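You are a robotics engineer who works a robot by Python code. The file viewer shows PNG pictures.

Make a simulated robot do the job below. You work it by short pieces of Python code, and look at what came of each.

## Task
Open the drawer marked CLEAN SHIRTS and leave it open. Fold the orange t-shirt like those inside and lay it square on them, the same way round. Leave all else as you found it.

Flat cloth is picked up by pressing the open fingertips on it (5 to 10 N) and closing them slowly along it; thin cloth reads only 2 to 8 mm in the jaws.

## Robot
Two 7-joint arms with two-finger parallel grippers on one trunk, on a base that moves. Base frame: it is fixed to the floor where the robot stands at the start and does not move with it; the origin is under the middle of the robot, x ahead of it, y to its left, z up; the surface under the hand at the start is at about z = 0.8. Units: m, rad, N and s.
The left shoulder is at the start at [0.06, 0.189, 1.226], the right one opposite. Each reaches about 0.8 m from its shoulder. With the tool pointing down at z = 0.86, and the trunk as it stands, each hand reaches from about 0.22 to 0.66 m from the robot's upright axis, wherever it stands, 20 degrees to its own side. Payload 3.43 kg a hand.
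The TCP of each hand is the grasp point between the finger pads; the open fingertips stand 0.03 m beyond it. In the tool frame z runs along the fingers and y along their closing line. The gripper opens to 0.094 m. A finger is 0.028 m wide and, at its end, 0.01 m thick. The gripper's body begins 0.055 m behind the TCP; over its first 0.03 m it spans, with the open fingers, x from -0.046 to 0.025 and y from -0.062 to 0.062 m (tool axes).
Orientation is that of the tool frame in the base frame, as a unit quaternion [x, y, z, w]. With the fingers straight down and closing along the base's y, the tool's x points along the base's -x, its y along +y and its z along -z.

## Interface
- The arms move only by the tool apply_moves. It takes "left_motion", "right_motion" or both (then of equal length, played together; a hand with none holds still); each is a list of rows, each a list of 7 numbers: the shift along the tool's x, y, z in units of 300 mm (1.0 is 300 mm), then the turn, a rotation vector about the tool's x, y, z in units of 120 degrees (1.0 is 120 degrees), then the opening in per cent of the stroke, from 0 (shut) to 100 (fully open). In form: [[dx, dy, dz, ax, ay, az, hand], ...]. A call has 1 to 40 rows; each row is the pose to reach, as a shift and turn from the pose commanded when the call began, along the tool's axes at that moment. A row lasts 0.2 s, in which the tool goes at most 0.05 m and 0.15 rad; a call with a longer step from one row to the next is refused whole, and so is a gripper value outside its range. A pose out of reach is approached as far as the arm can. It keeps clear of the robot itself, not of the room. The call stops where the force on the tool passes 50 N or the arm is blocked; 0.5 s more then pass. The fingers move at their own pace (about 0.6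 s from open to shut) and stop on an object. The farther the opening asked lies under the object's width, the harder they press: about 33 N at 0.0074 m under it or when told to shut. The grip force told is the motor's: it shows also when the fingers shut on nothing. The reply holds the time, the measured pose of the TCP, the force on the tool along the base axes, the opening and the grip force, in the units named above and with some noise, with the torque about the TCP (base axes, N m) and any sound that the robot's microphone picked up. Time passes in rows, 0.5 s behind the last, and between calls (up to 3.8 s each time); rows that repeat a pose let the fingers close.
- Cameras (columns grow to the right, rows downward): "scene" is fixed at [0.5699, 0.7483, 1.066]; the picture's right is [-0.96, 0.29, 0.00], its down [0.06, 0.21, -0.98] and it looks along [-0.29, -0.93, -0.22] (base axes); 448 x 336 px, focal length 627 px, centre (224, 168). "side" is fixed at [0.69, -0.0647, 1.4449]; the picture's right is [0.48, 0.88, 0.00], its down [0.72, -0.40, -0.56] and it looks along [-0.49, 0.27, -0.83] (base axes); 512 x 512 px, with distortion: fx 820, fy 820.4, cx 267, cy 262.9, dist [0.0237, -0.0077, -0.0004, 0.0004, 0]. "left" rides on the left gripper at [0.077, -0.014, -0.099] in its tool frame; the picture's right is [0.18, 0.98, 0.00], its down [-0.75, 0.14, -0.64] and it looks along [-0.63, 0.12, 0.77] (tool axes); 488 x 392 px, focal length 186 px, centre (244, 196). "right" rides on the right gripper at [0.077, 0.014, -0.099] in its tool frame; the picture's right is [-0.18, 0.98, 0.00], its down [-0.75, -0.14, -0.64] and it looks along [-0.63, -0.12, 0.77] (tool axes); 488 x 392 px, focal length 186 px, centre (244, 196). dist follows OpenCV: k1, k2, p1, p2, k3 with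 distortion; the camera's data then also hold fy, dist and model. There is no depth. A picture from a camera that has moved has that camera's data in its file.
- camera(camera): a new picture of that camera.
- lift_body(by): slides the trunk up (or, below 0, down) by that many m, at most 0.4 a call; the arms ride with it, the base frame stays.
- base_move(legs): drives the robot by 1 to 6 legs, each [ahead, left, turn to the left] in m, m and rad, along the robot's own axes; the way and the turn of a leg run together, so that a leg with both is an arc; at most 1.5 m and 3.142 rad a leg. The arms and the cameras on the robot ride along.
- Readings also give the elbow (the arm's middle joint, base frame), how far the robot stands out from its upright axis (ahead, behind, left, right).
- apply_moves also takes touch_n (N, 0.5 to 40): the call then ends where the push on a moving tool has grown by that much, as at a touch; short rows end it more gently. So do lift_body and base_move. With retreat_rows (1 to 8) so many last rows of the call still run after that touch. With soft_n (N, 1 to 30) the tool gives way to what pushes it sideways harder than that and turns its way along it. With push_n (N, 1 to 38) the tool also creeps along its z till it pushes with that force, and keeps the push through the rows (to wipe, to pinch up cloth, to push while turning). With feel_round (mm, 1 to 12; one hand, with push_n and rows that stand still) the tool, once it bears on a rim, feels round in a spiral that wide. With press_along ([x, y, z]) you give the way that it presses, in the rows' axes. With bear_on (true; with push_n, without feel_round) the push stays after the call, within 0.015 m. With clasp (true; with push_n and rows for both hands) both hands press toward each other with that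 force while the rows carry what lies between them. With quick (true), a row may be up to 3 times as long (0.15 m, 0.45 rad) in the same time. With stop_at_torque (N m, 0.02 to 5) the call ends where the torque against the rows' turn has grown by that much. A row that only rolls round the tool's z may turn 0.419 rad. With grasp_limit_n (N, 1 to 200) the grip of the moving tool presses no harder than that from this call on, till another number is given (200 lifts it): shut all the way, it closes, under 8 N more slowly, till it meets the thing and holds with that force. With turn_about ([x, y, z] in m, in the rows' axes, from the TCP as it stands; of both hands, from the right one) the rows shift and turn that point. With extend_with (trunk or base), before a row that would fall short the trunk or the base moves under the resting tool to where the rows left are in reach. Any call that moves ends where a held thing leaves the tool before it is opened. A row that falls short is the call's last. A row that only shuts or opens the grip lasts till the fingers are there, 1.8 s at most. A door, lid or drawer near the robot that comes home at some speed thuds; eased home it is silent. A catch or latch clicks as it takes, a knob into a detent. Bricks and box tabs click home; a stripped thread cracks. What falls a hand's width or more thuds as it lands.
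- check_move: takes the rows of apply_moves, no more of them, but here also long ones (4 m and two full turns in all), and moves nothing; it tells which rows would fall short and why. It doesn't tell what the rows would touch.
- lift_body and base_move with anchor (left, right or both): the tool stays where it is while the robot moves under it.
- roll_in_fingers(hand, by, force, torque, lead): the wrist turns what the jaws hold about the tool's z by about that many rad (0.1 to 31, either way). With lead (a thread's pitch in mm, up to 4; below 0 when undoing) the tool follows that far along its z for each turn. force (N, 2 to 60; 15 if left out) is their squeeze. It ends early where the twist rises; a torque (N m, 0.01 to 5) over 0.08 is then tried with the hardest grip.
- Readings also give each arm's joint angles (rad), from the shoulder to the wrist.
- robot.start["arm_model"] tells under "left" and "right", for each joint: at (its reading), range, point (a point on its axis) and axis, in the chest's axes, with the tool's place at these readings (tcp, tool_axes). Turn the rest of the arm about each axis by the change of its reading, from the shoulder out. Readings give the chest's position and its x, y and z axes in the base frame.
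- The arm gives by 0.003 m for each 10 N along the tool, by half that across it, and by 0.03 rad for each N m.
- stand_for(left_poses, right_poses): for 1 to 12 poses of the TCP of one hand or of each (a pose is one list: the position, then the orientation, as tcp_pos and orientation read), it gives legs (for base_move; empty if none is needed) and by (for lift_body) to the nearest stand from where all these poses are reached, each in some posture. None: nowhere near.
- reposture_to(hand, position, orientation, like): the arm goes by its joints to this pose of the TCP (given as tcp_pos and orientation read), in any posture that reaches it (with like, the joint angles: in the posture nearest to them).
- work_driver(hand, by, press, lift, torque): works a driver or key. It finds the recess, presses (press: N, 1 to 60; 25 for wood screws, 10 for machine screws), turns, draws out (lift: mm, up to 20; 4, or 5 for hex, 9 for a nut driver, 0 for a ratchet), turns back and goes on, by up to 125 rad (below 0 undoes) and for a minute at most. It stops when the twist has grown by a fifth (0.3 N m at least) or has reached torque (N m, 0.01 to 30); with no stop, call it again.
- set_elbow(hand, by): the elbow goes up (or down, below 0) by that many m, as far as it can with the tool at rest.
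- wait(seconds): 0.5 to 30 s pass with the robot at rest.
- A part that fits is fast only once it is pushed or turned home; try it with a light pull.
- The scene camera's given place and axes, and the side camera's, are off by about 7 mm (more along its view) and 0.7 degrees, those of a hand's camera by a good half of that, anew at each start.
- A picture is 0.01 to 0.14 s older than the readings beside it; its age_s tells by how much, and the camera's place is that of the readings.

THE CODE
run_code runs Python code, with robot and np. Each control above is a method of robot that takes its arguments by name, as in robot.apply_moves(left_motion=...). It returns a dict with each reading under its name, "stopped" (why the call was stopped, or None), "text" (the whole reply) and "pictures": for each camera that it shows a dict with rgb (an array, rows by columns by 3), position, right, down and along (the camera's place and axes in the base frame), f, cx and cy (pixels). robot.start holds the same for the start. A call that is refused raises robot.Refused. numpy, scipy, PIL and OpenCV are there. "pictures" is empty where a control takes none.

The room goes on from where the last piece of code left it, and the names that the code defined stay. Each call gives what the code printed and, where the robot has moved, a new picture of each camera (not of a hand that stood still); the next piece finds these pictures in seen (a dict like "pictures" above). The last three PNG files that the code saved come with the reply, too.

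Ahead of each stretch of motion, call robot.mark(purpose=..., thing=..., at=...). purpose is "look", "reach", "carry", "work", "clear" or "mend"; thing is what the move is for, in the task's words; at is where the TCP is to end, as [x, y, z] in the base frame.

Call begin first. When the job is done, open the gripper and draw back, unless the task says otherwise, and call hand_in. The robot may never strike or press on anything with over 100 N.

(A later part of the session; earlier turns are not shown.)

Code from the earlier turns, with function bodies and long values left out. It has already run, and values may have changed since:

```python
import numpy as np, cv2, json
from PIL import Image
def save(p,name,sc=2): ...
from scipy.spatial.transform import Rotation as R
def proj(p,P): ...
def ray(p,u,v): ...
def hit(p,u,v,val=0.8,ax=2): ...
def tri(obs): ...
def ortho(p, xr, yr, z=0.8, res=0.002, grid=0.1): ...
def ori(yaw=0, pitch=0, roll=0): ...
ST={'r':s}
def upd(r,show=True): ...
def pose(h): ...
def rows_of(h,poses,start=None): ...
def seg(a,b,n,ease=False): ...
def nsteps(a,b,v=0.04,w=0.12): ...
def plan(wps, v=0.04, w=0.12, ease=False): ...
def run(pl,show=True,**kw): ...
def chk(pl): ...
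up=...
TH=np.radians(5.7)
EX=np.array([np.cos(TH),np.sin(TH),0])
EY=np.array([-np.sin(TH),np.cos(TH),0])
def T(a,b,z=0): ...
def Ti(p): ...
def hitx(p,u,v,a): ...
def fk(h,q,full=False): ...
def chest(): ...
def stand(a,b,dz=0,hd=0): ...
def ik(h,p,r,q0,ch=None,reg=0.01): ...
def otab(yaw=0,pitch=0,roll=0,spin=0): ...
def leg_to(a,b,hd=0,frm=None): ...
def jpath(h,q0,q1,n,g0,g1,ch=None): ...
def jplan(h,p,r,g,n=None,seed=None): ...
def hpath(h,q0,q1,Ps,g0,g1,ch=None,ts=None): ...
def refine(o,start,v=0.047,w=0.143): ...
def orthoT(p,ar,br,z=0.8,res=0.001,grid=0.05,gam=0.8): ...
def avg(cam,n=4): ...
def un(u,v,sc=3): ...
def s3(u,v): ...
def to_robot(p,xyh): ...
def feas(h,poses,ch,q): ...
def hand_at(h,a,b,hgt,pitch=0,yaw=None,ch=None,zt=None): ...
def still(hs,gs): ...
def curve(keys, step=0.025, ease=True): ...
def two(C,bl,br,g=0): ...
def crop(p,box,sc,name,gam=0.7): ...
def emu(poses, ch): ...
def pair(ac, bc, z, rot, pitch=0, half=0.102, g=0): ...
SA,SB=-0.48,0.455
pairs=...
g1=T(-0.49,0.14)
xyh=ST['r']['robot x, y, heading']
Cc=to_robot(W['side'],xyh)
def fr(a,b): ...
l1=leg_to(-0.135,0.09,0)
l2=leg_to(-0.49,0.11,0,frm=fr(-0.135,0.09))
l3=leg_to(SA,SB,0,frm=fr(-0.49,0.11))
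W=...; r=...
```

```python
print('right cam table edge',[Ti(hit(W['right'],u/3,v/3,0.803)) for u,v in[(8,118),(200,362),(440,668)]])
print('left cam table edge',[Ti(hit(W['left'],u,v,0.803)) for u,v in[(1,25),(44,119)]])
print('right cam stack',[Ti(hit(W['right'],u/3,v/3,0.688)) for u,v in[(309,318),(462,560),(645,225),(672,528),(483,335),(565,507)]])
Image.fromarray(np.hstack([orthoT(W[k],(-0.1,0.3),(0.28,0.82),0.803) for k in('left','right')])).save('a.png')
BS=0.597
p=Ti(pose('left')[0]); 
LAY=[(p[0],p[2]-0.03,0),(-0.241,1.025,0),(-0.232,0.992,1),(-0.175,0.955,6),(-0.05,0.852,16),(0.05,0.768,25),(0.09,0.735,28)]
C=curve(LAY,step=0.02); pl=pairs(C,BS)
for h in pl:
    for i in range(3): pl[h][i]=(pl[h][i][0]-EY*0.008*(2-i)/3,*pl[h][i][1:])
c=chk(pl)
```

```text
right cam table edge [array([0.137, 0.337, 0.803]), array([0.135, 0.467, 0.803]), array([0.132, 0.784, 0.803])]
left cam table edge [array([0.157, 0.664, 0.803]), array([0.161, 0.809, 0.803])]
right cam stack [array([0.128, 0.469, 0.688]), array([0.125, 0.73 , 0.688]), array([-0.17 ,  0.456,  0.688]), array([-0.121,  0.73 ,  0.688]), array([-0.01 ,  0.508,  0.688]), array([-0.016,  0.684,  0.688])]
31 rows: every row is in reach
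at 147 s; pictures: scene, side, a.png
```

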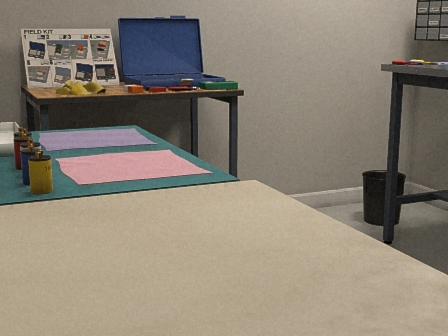

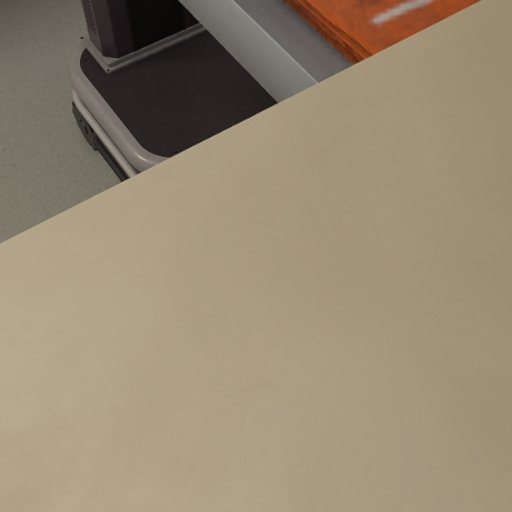

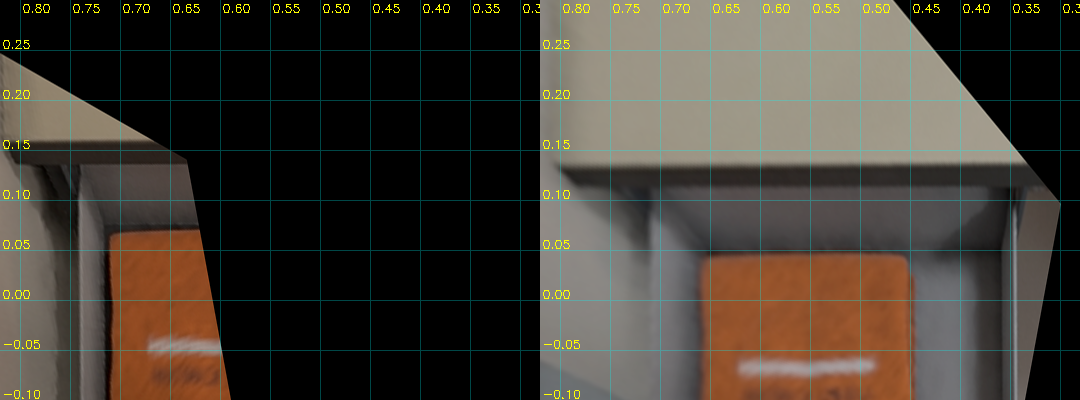

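```python
robot.mark(purpose='carry',thing='orange t-shirt onto the shirts in the drawer',at=list(T(0.107,0.70,0.735)))
r=run(pl)
W2={k:avg(k,4) for k in('left','right','side')}
Image.fromarray(np.hstack([orthoT(W2[k],(-0.35,0.25),(0.3,0.82),0.70) for k in('left','right','side')])).save('a.png')
up(W2['right'],'b.png',3,False);up(W2['left'],'c.png',3,False)
```

```text
stopped None; clock 153.5; 
left [0.0073, 0.7044, 0.7604] [0.721, -0.65, 0.16, -0.177] F [-0.4, -0.5, -0.1] w 0.0075 g 18.0 q [0.155, 1.157, 1.218, 0.213, 0.744, 0.101, 0.698]
right [0.0267, 0.4997, 0.7612] [0.721, -0.65, 0.161, -0.177] F [-0.8, 0.0, -0.6] w 0.0075 g 17.8 q [-0.532, 1.424, 0.616, 0.513, -0.979, 0.284, -0.136]
base [-0.5229, 0.3981, 0.094] trunk [-0.802, 0.188] out [0.58, 0.26, 0.3, 0.28]
  > left joints allow a turn about the tool's z of: [4.014, -4.363]
  > right joints allow a turn about the tool's z of: [3.491, -3.491]
  > stops so far: 2, the hardest at 50 N
at 155 s; pictures: scene, right, left, side, a.png, b.png, c.png
```

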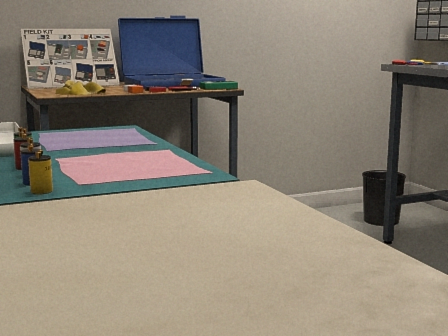

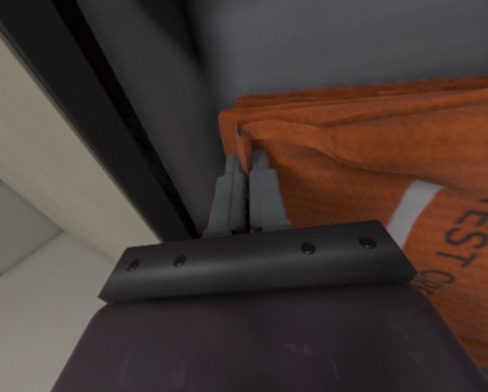

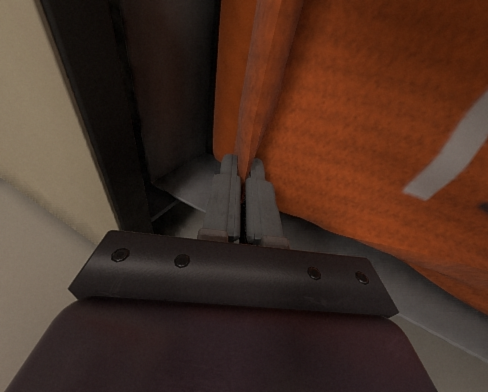

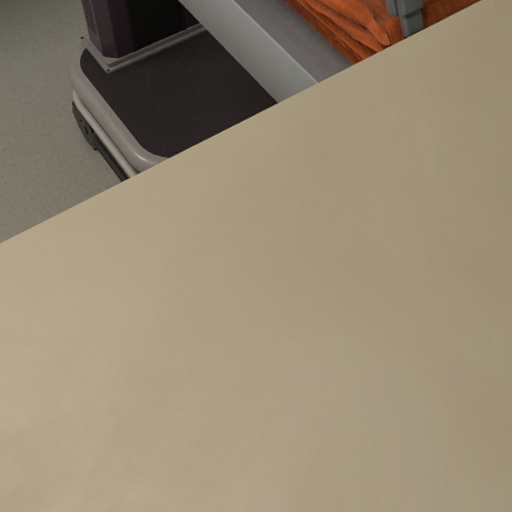

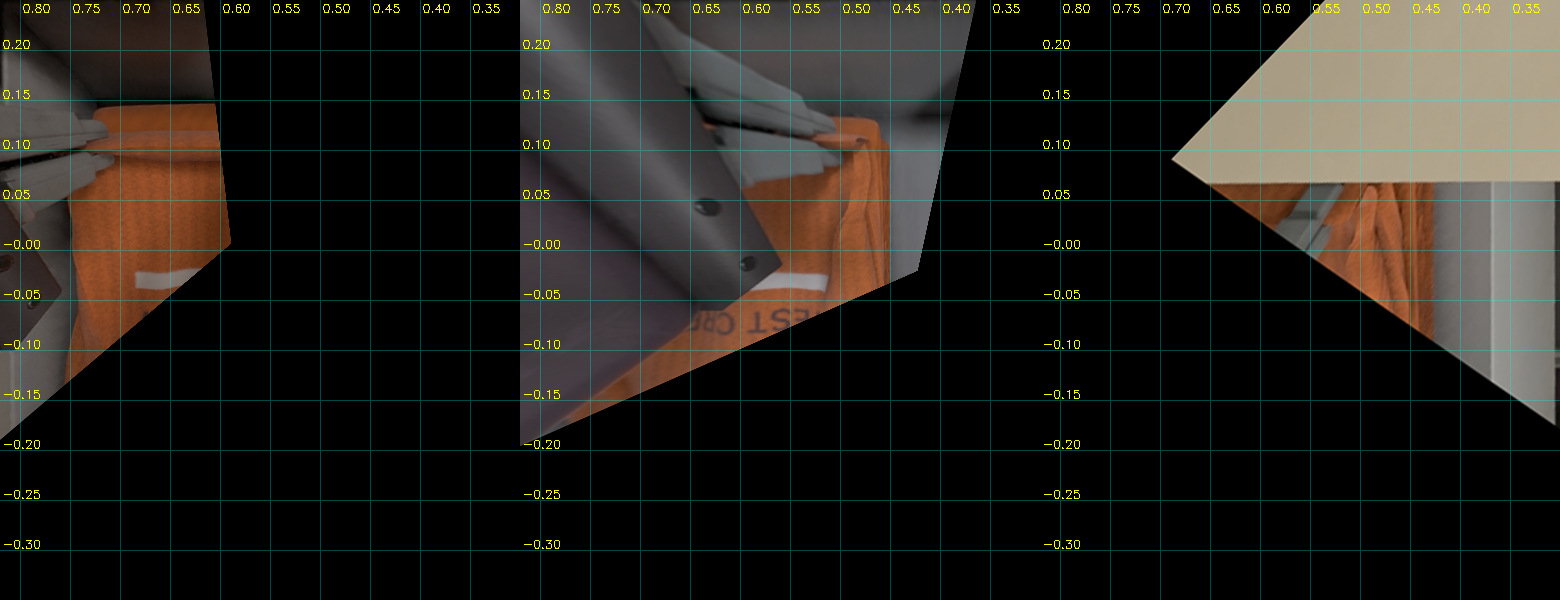

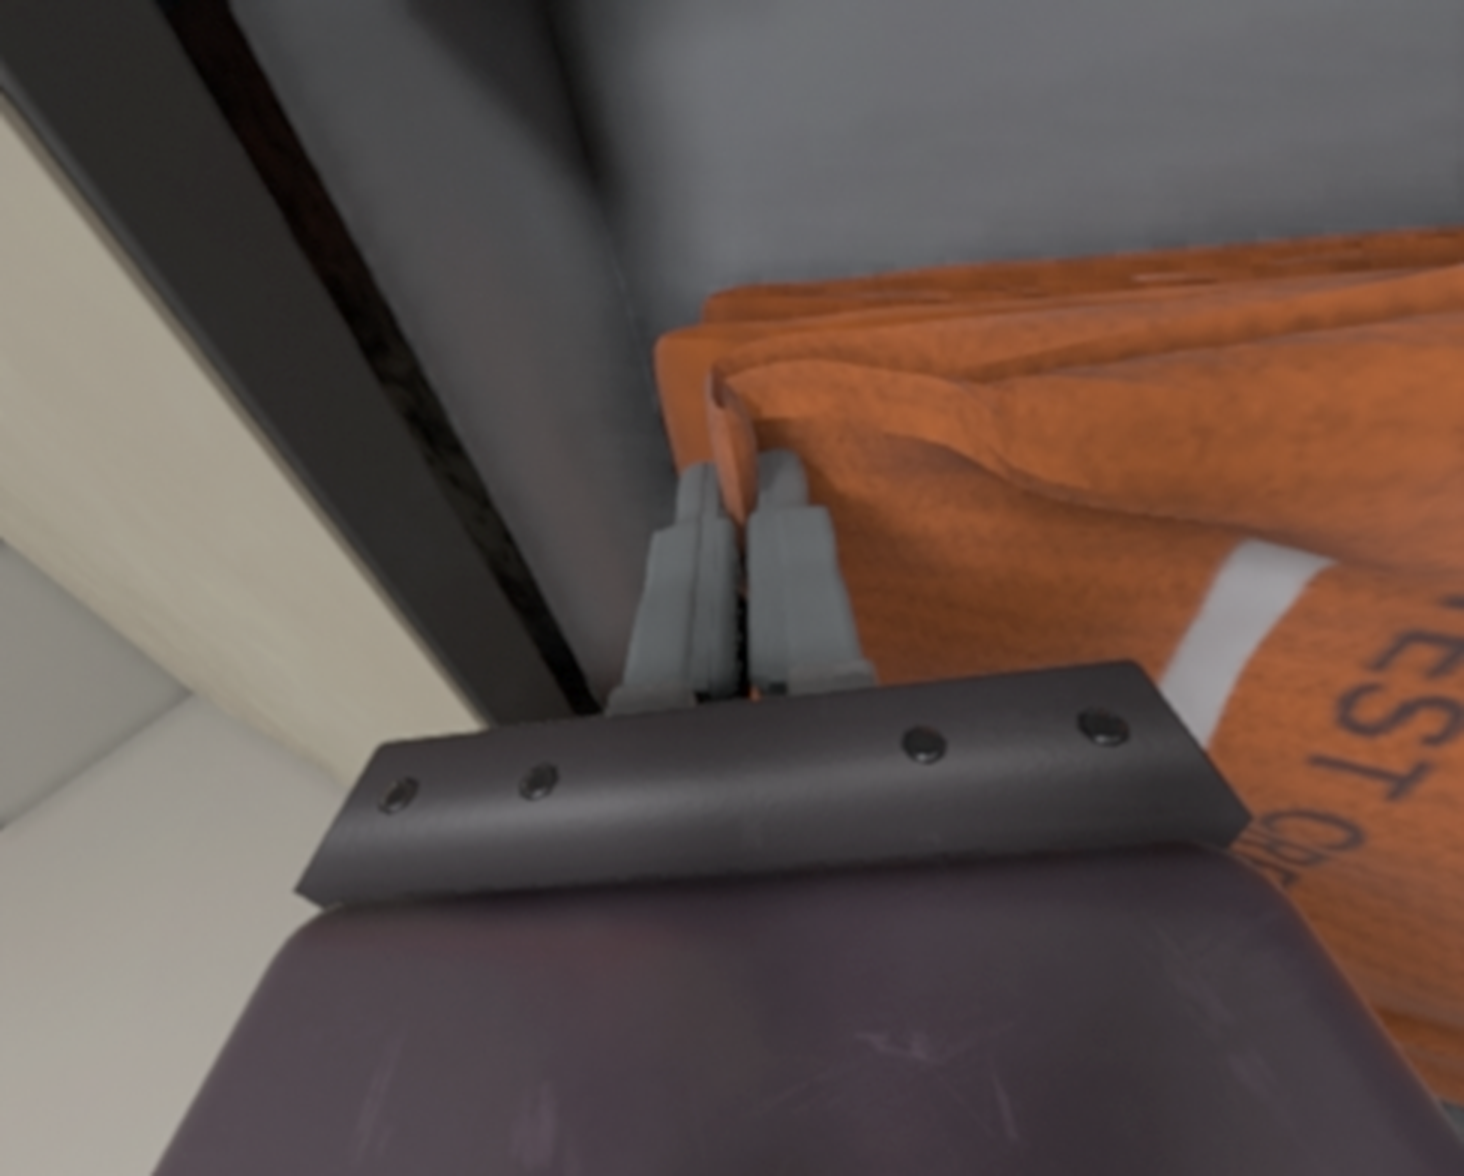

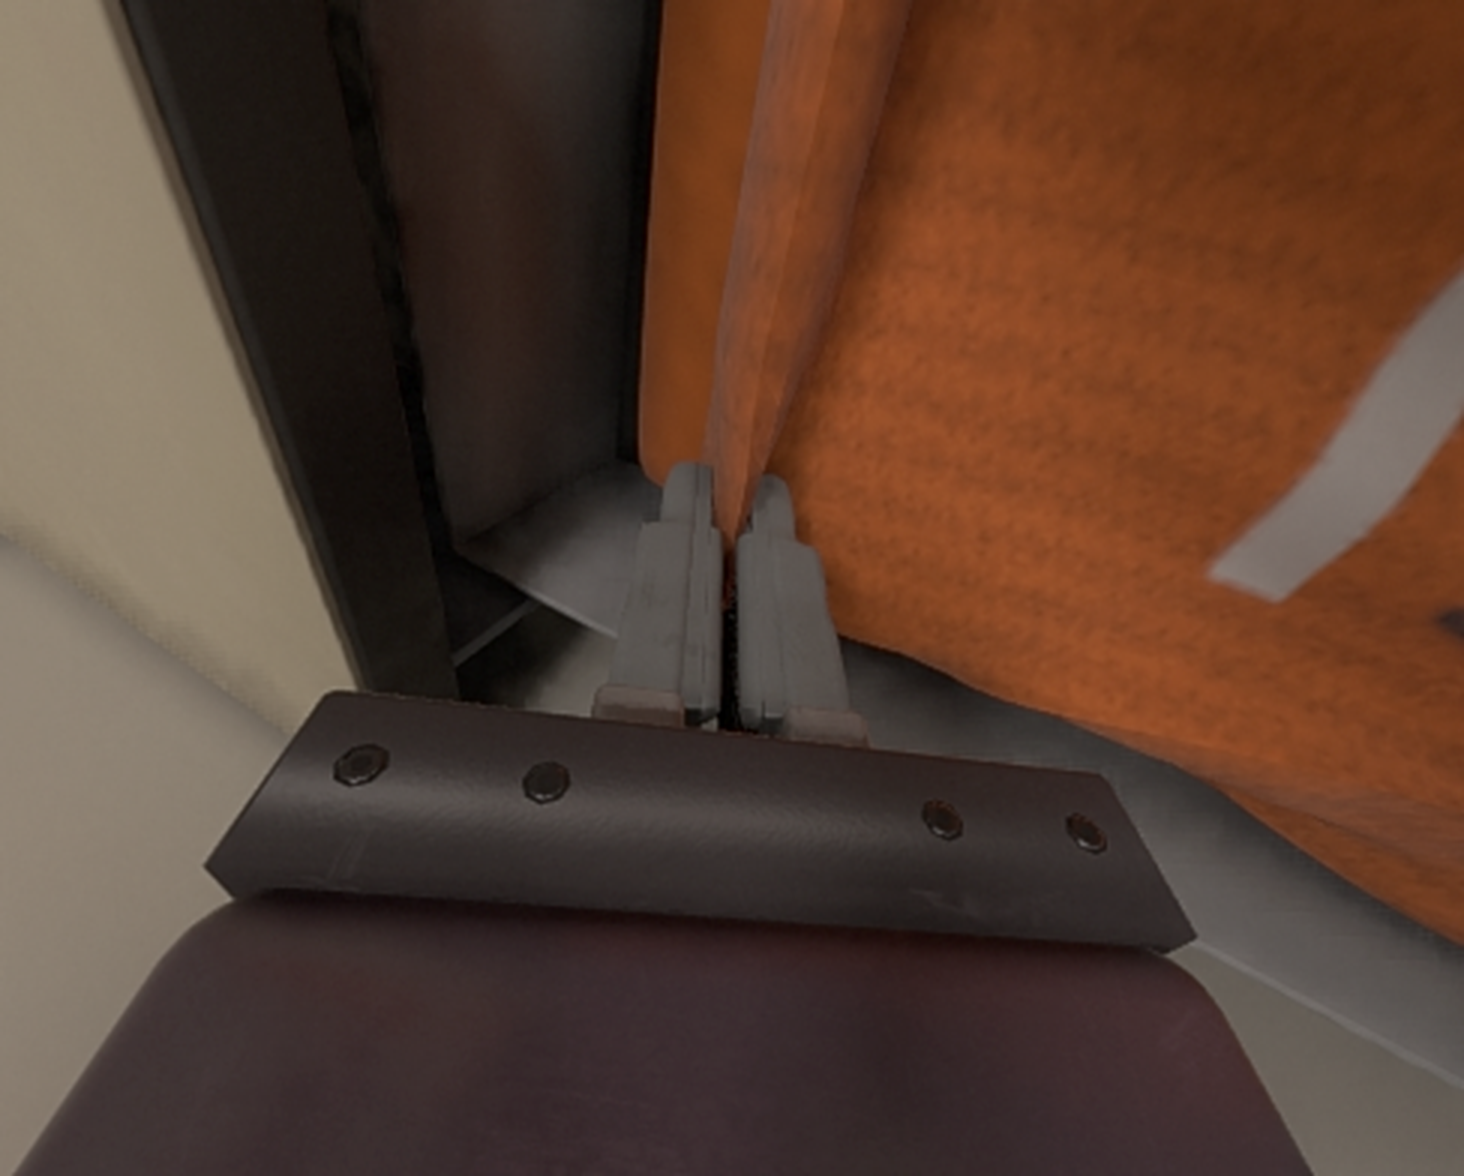

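```python
X,e=tri([(W['right'],310/3,318/3),(W2['right'],657/3,340/3)]);print(Ti(X),e)
X,e=tri([(W['left'],78,73),(W2['left'],643/3,472/3)]);print(Ti(X),e)
for z in(0.68,0.69): print(Ti(hit(W2['right'],665/3,400/3,z)),Ti(hit(W2['left'],645/3,300/3,z)),Ti(hit(W2['right'],800/3,322/3,z)))
print('edge',Ti(hit(W2['right'],300/3,490/3,0.803)),Ti(hit(W2['left'],255/3,380/3,0.803)))
FIN=[(0.100,0.726,29,0),(0.110,0.717,30,0),(0.117,0.711,30,0),(0.121,0.708,30,0)]
REL=[(0.126,0.711,30,22),(0.131,0.715,30,36),(0.135,0.724,30,38),(0.130,0.745,30,38),(0.115,0.775,29,42),(0.095,0.81,26,50),(0.07,0.845,22,60)]
c=chk(pairs(FIN+REL,BS))
```

```text
[0.141 0.471 0.676] [array([-1.8,  0.3]), array([ 3.9, -0.4])]
[0.156 0.742 0.674] [array([-0.1,  0. ]), array([0.1, 0. ])]
[0.147 0.491 0.68 ] [0.158 0.675 0.68 ] [0.09  0.466 0.68 ]
[0.139 0.487 0.69 ] [0.152 0.672 0.69 ] [0.085 0.463 0.69 ]
edge [0.139 0.455 0.803] [0.156 0.673 0.803]
11 rows: every row is in reach
at 159 s; pictures: scene, side
```

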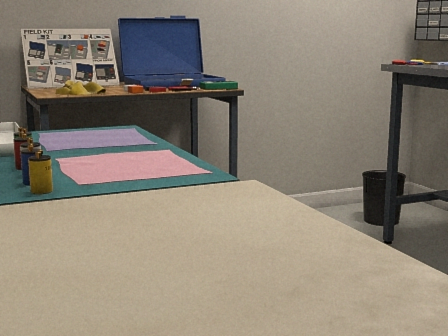

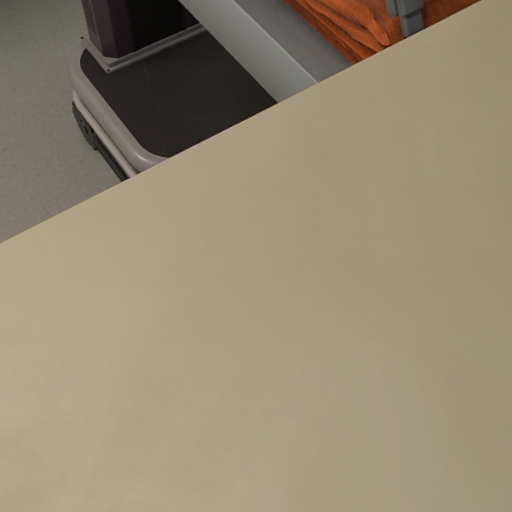

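```python
for h,px in(('right',(737,458)),('left',(733,470))):
    p,r_=pose(h); tip=p+r_.apply([0.014,0,0.03]); print(h,'predicted',proj(W2[h],tip)*3,'seen',px,Ti(tip),Ti(hit(W2[h],px[0]/3,px[1]/3,tip[2])))
crop(W2['right'],(205,100,285,190),12,'a.png');crop(W2['left'],(205,110,285,200),12,'b.png')
```

```text
right predicted [722.161 454.986] seen (737, 458) [0.09  0.481 0.735] [0.086 0.481 0.735]
left predicted [740.414 455.447] seen (733, 470) [0.091 0.686 0.734] [0.092 0.691 0.734]
at 159 s; pictures: a.png, b.png
```

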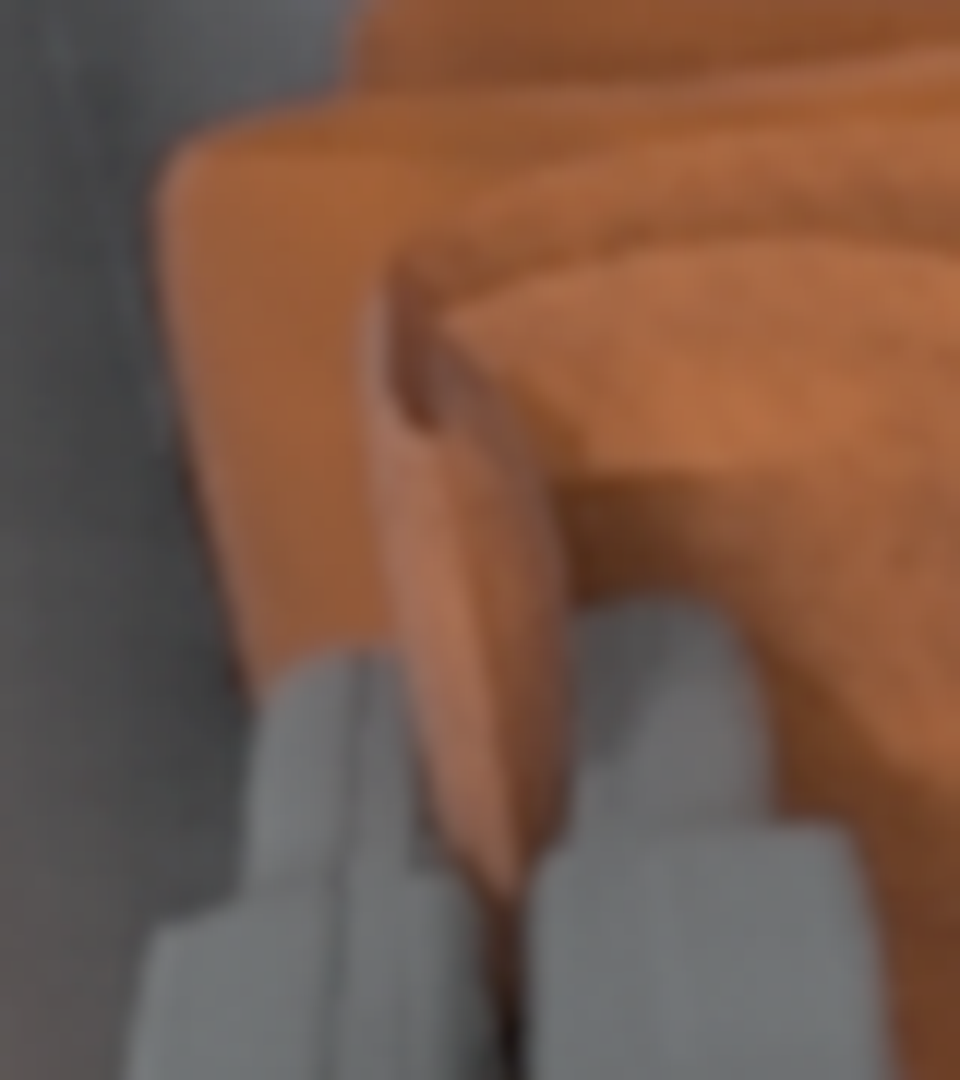

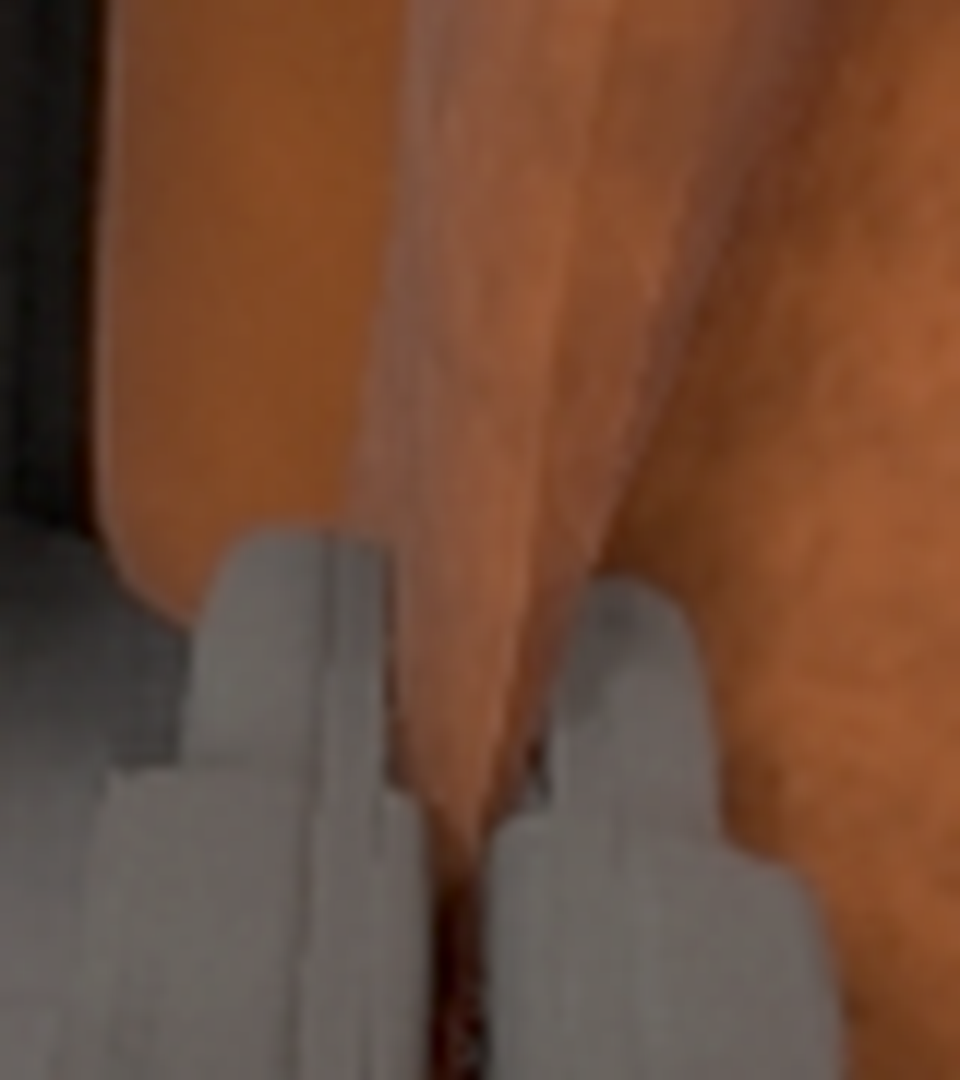

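```python
FIN=[(0.099,0.727,30,0),(0.109,0.718,32,0),(0.117,0.711,33,0),(0.122,0.706,34,0),(0.124,0.704,34,0)]
pl=pairs(FIN,BS); pl['left']=[(p+EX*0.002,r_,g) for p,r_,g in pl['left']]
c=chk(pl)
if 'short' not in c['text']:
    robot.mark(purpose='carry',thing='orange t-shirt onto the shirts in the drawer',at=list(pl['left'][-1][0]))
    r=run(pl,touch_n=8)
    for h in pl: p,r_=pose(h); print(h,Ti(p+r_.apply([0,0,0.03])))
    W3={k:avg(k,4) for k in('left','right','side')}
    up(W3['right'],'b.png',3,False);up(W3['left'],'c.png',3,False)
```

```text
5 rows: every row is in reach
stopped None; clock 166.1; 
left [0.0388, 0.7068, 0.7309] [0.708, -0.642, 0.198, -0.219] F [-1.7, -0.6, 2.2] w 0.0077 g 17.7 q [0.152, 1.435, 1.028, 0.061, 1.297, 0.086, 0.15]
right [0.0574, 0.5026, 0.7296] [0.707, -0.643, 0.197, -0.218] F [-1.3, -0.3, 3.0] w 0.0075 g 18.7 q [-0.52, 1.733, 0.41, 0.297, -1.049, 0.326, -0.101]
base [-0.5229, 0.3981, 0.094] trunk [-0.802, 0.188] out [0.61, 0.26, 0.3, 0.28]
  > left joints allow a turn about the tool's z of: [3.316, -4.363]
  > right joints allow a turn about the tool's z of: [3.316, -2.269]
  > stops so far: 2, the hardest at 50 N
left [0.126 0.699 0.706]
right [0.124 0.494 0.705]
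at 168 s; pictures: scene, right, left, side, b.png, c.png
```

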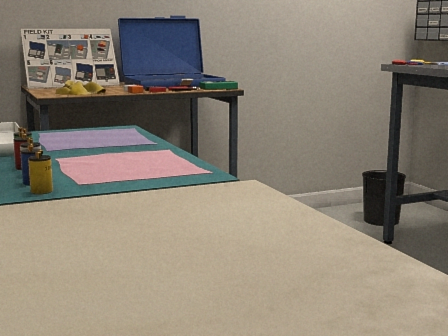

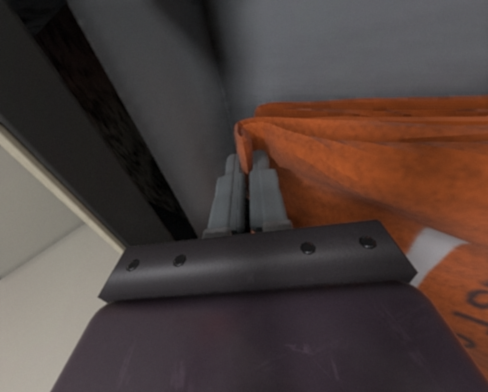

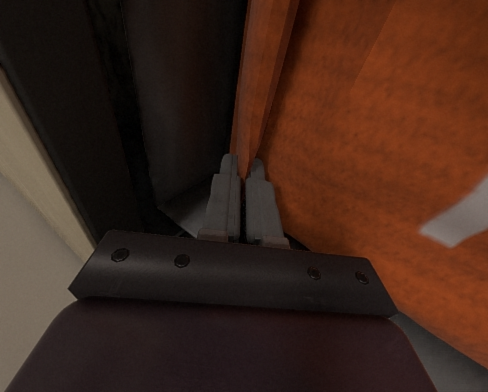

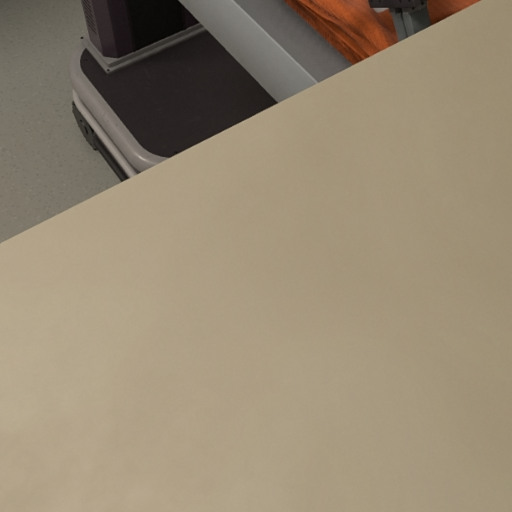

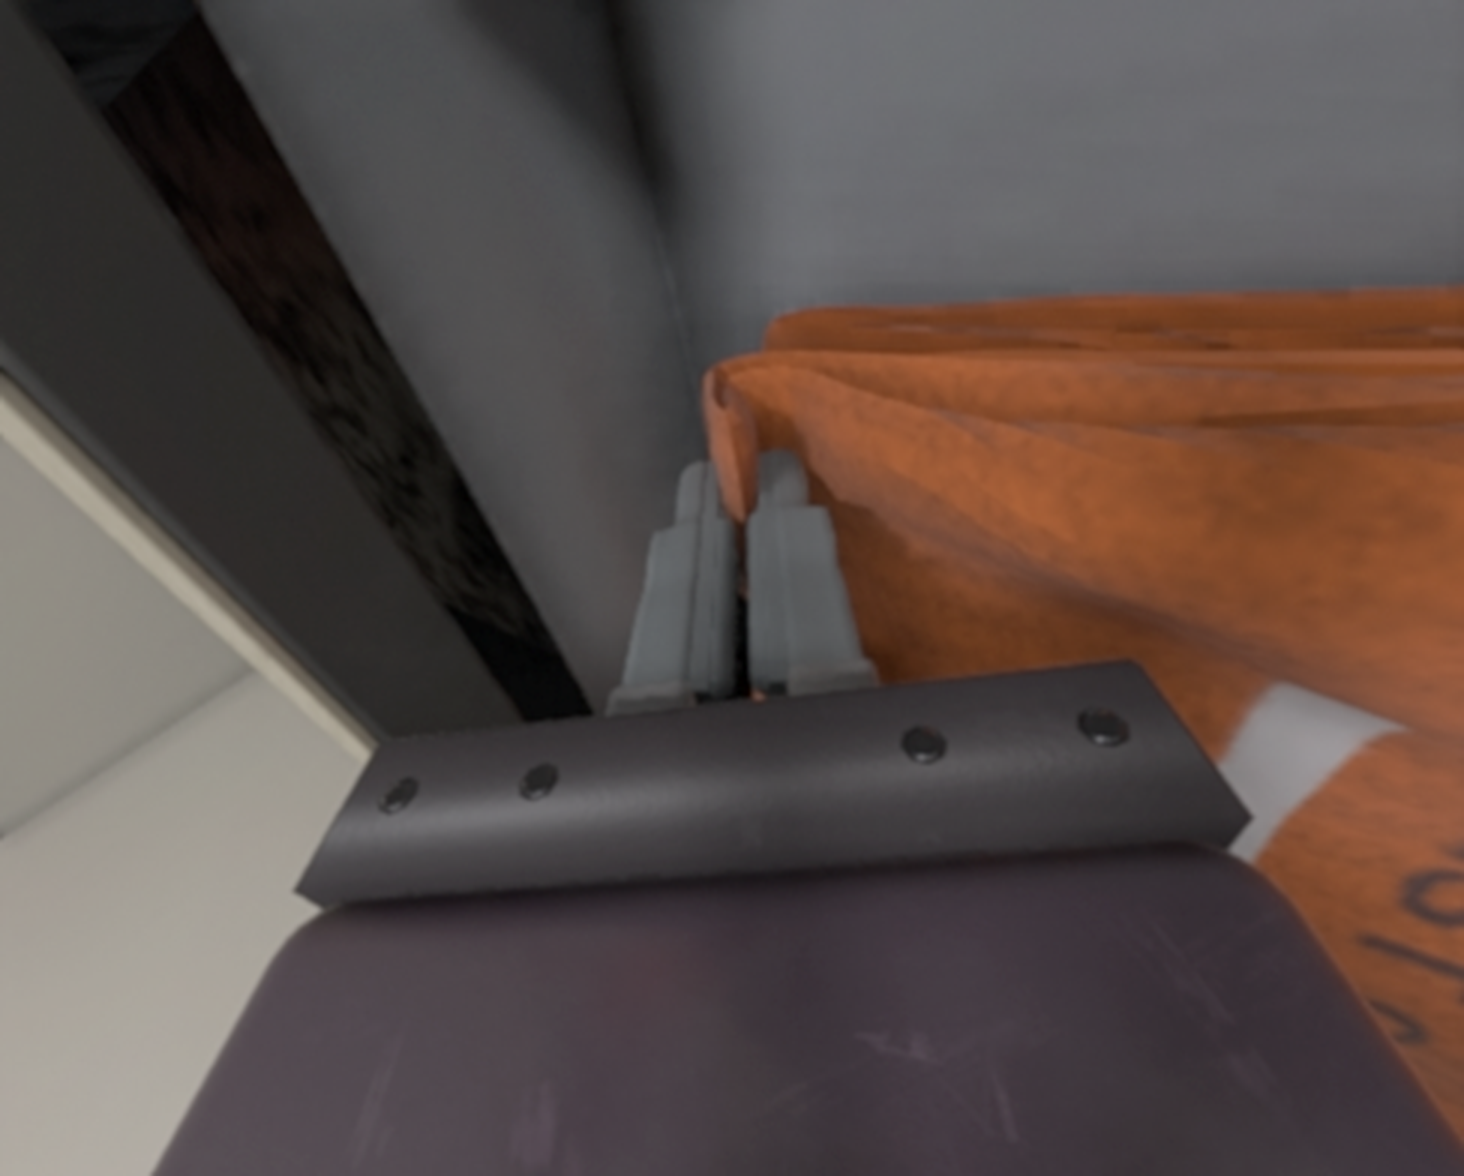

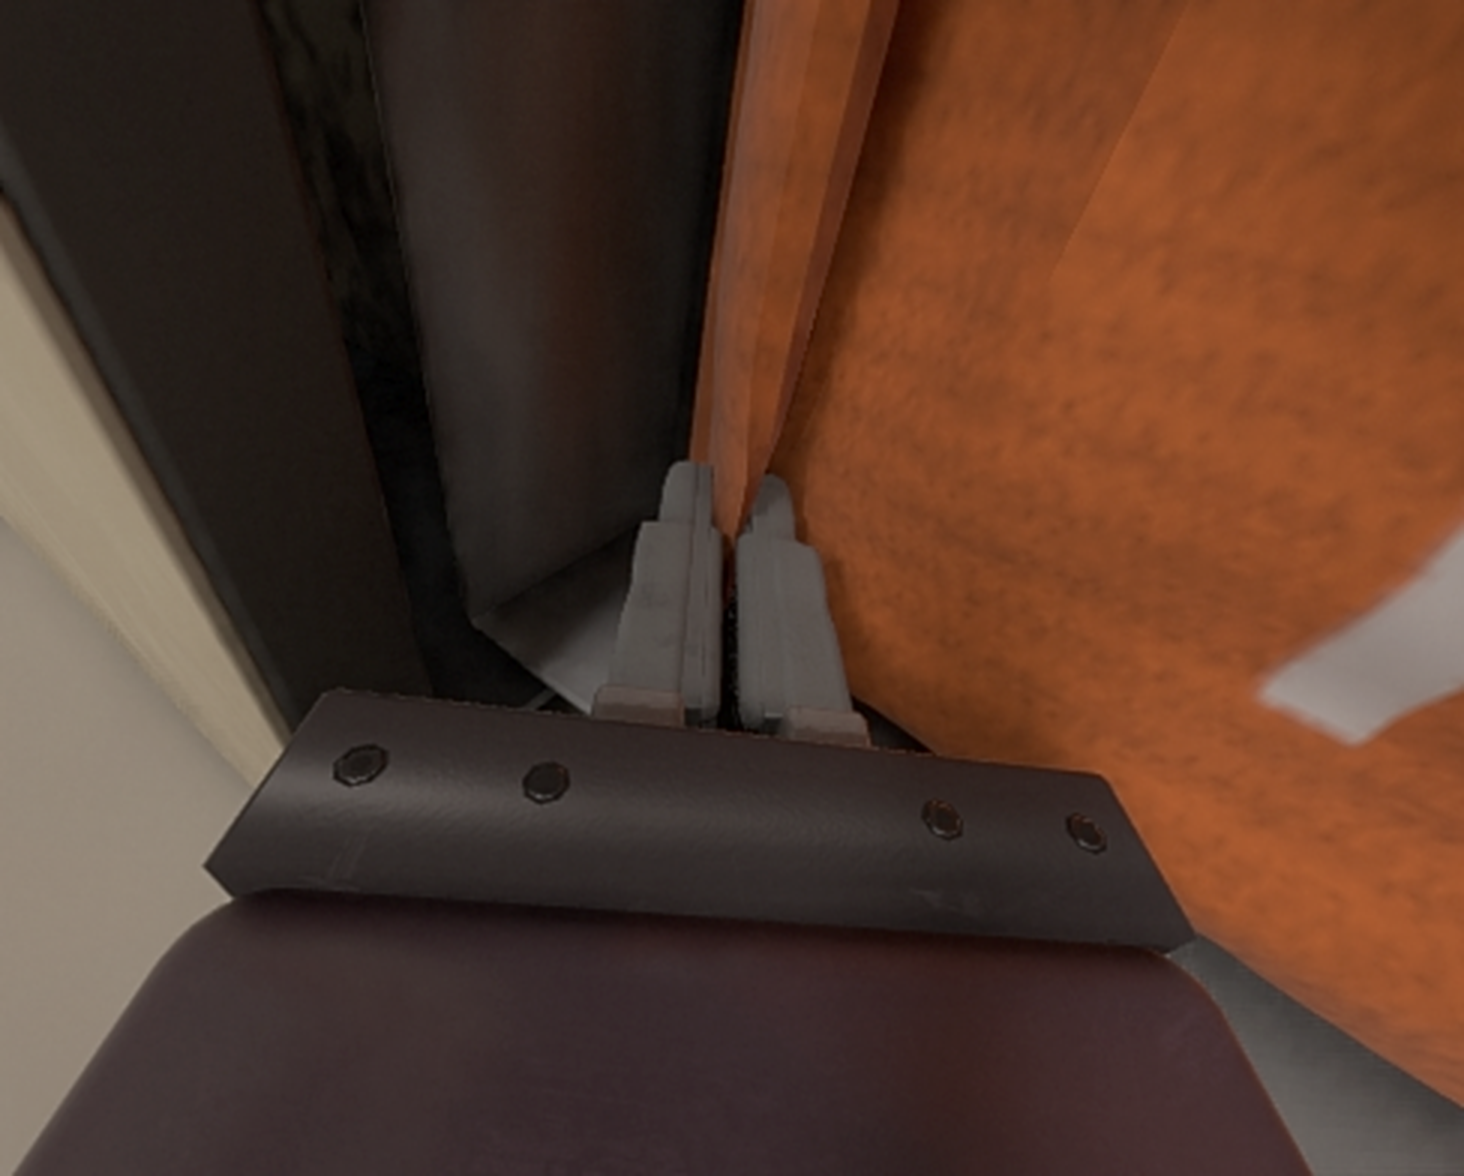

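```python
REL=[(0.128,0.708,34,20),(0.133,0.712,34,32),(0.130,0.722,34,32),(0.120,0.740,34,32),(0.104,0.765,33,34),(0.083,0.797,30,42),(0.058,0.83,25,55)]
pl=pairs(REL,BS)
endL=(T(-0.14,0.63,0.99),otab(0,0),100); endR=(T(-0.03,0.38,0.99),otab(90,0),100)
pl['left']+=seg(pl['left'][-1],endL,13,True); pl['right']+=seg(pl['right'][-1],endR,13,True)
print([nsteps(pl['left'][i],pl['left'][i+1],0.049,0.148) for i in range(len(pl['left'])-1)])
pl['left']=pl['left'][:7]+seg(pl['left'][6],endL,16,True); pl['right']=pl['right'][:7]+seg(pl['right'][6],endR,16,True)
c=chk(pl)
if 'short' not in c['text']:
    robot.mark(purpose='clear',thing='orange t-shirt',at=list(endL[0]))
    r=run(pl)
    W4={k:avg(k,4) for k in('left','right','side')}
    Image.fromarray(np.hstack([orthoT(W4[k],(-0.35,0.25),(0.3,0.82),0.705) for k in('left','right','side')])).save('a.png')
    up(W4['right'],'b.png',3,False);up(W4['left'],'c.png',3)
```

```text
[1, 1, 1, 1, 1, 1, 1, 1, 1, 1, 1, 2, 2, 2, 1, 1, 1, 1, 1]
23 rows: every row is in reach
stopped None; clock 172.6; 
left [-0.202, 0.6137, 0.9884] [-0.05, 0.999, 0.001, 0.0] F [0.0, -0.4, -0.5] w 0.0935 g 0.0 q [-0.026, 0.045, 0.958, 1.822, -0.007, 0.316, 0.037]
right [-0.0679, 0.3735, 0.9895] [0.741, -0.671, 0.0, 0.0] F [0.2, -0.1, -0.5] w 0.0925 g 0.1 q [-0.298, 0.585, 0.429, 1.604, 0.002, 0.522, -1.278]
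base [-0.5229, 0.3981, 0.094] trunk [-0.798, 0.192] out [0.51, 0.26, 0.26, 0.27]
  > left joints allow a turn about the tool's z of: [2.967, -2.967]
  > right joints allow a turn about the tool's z of: [4.189, -1.745]
  > stops so far: 2, the hardest at 50 N
at 173 s; pictures: scene, right, left, side, a.png, b.png, c.png
```

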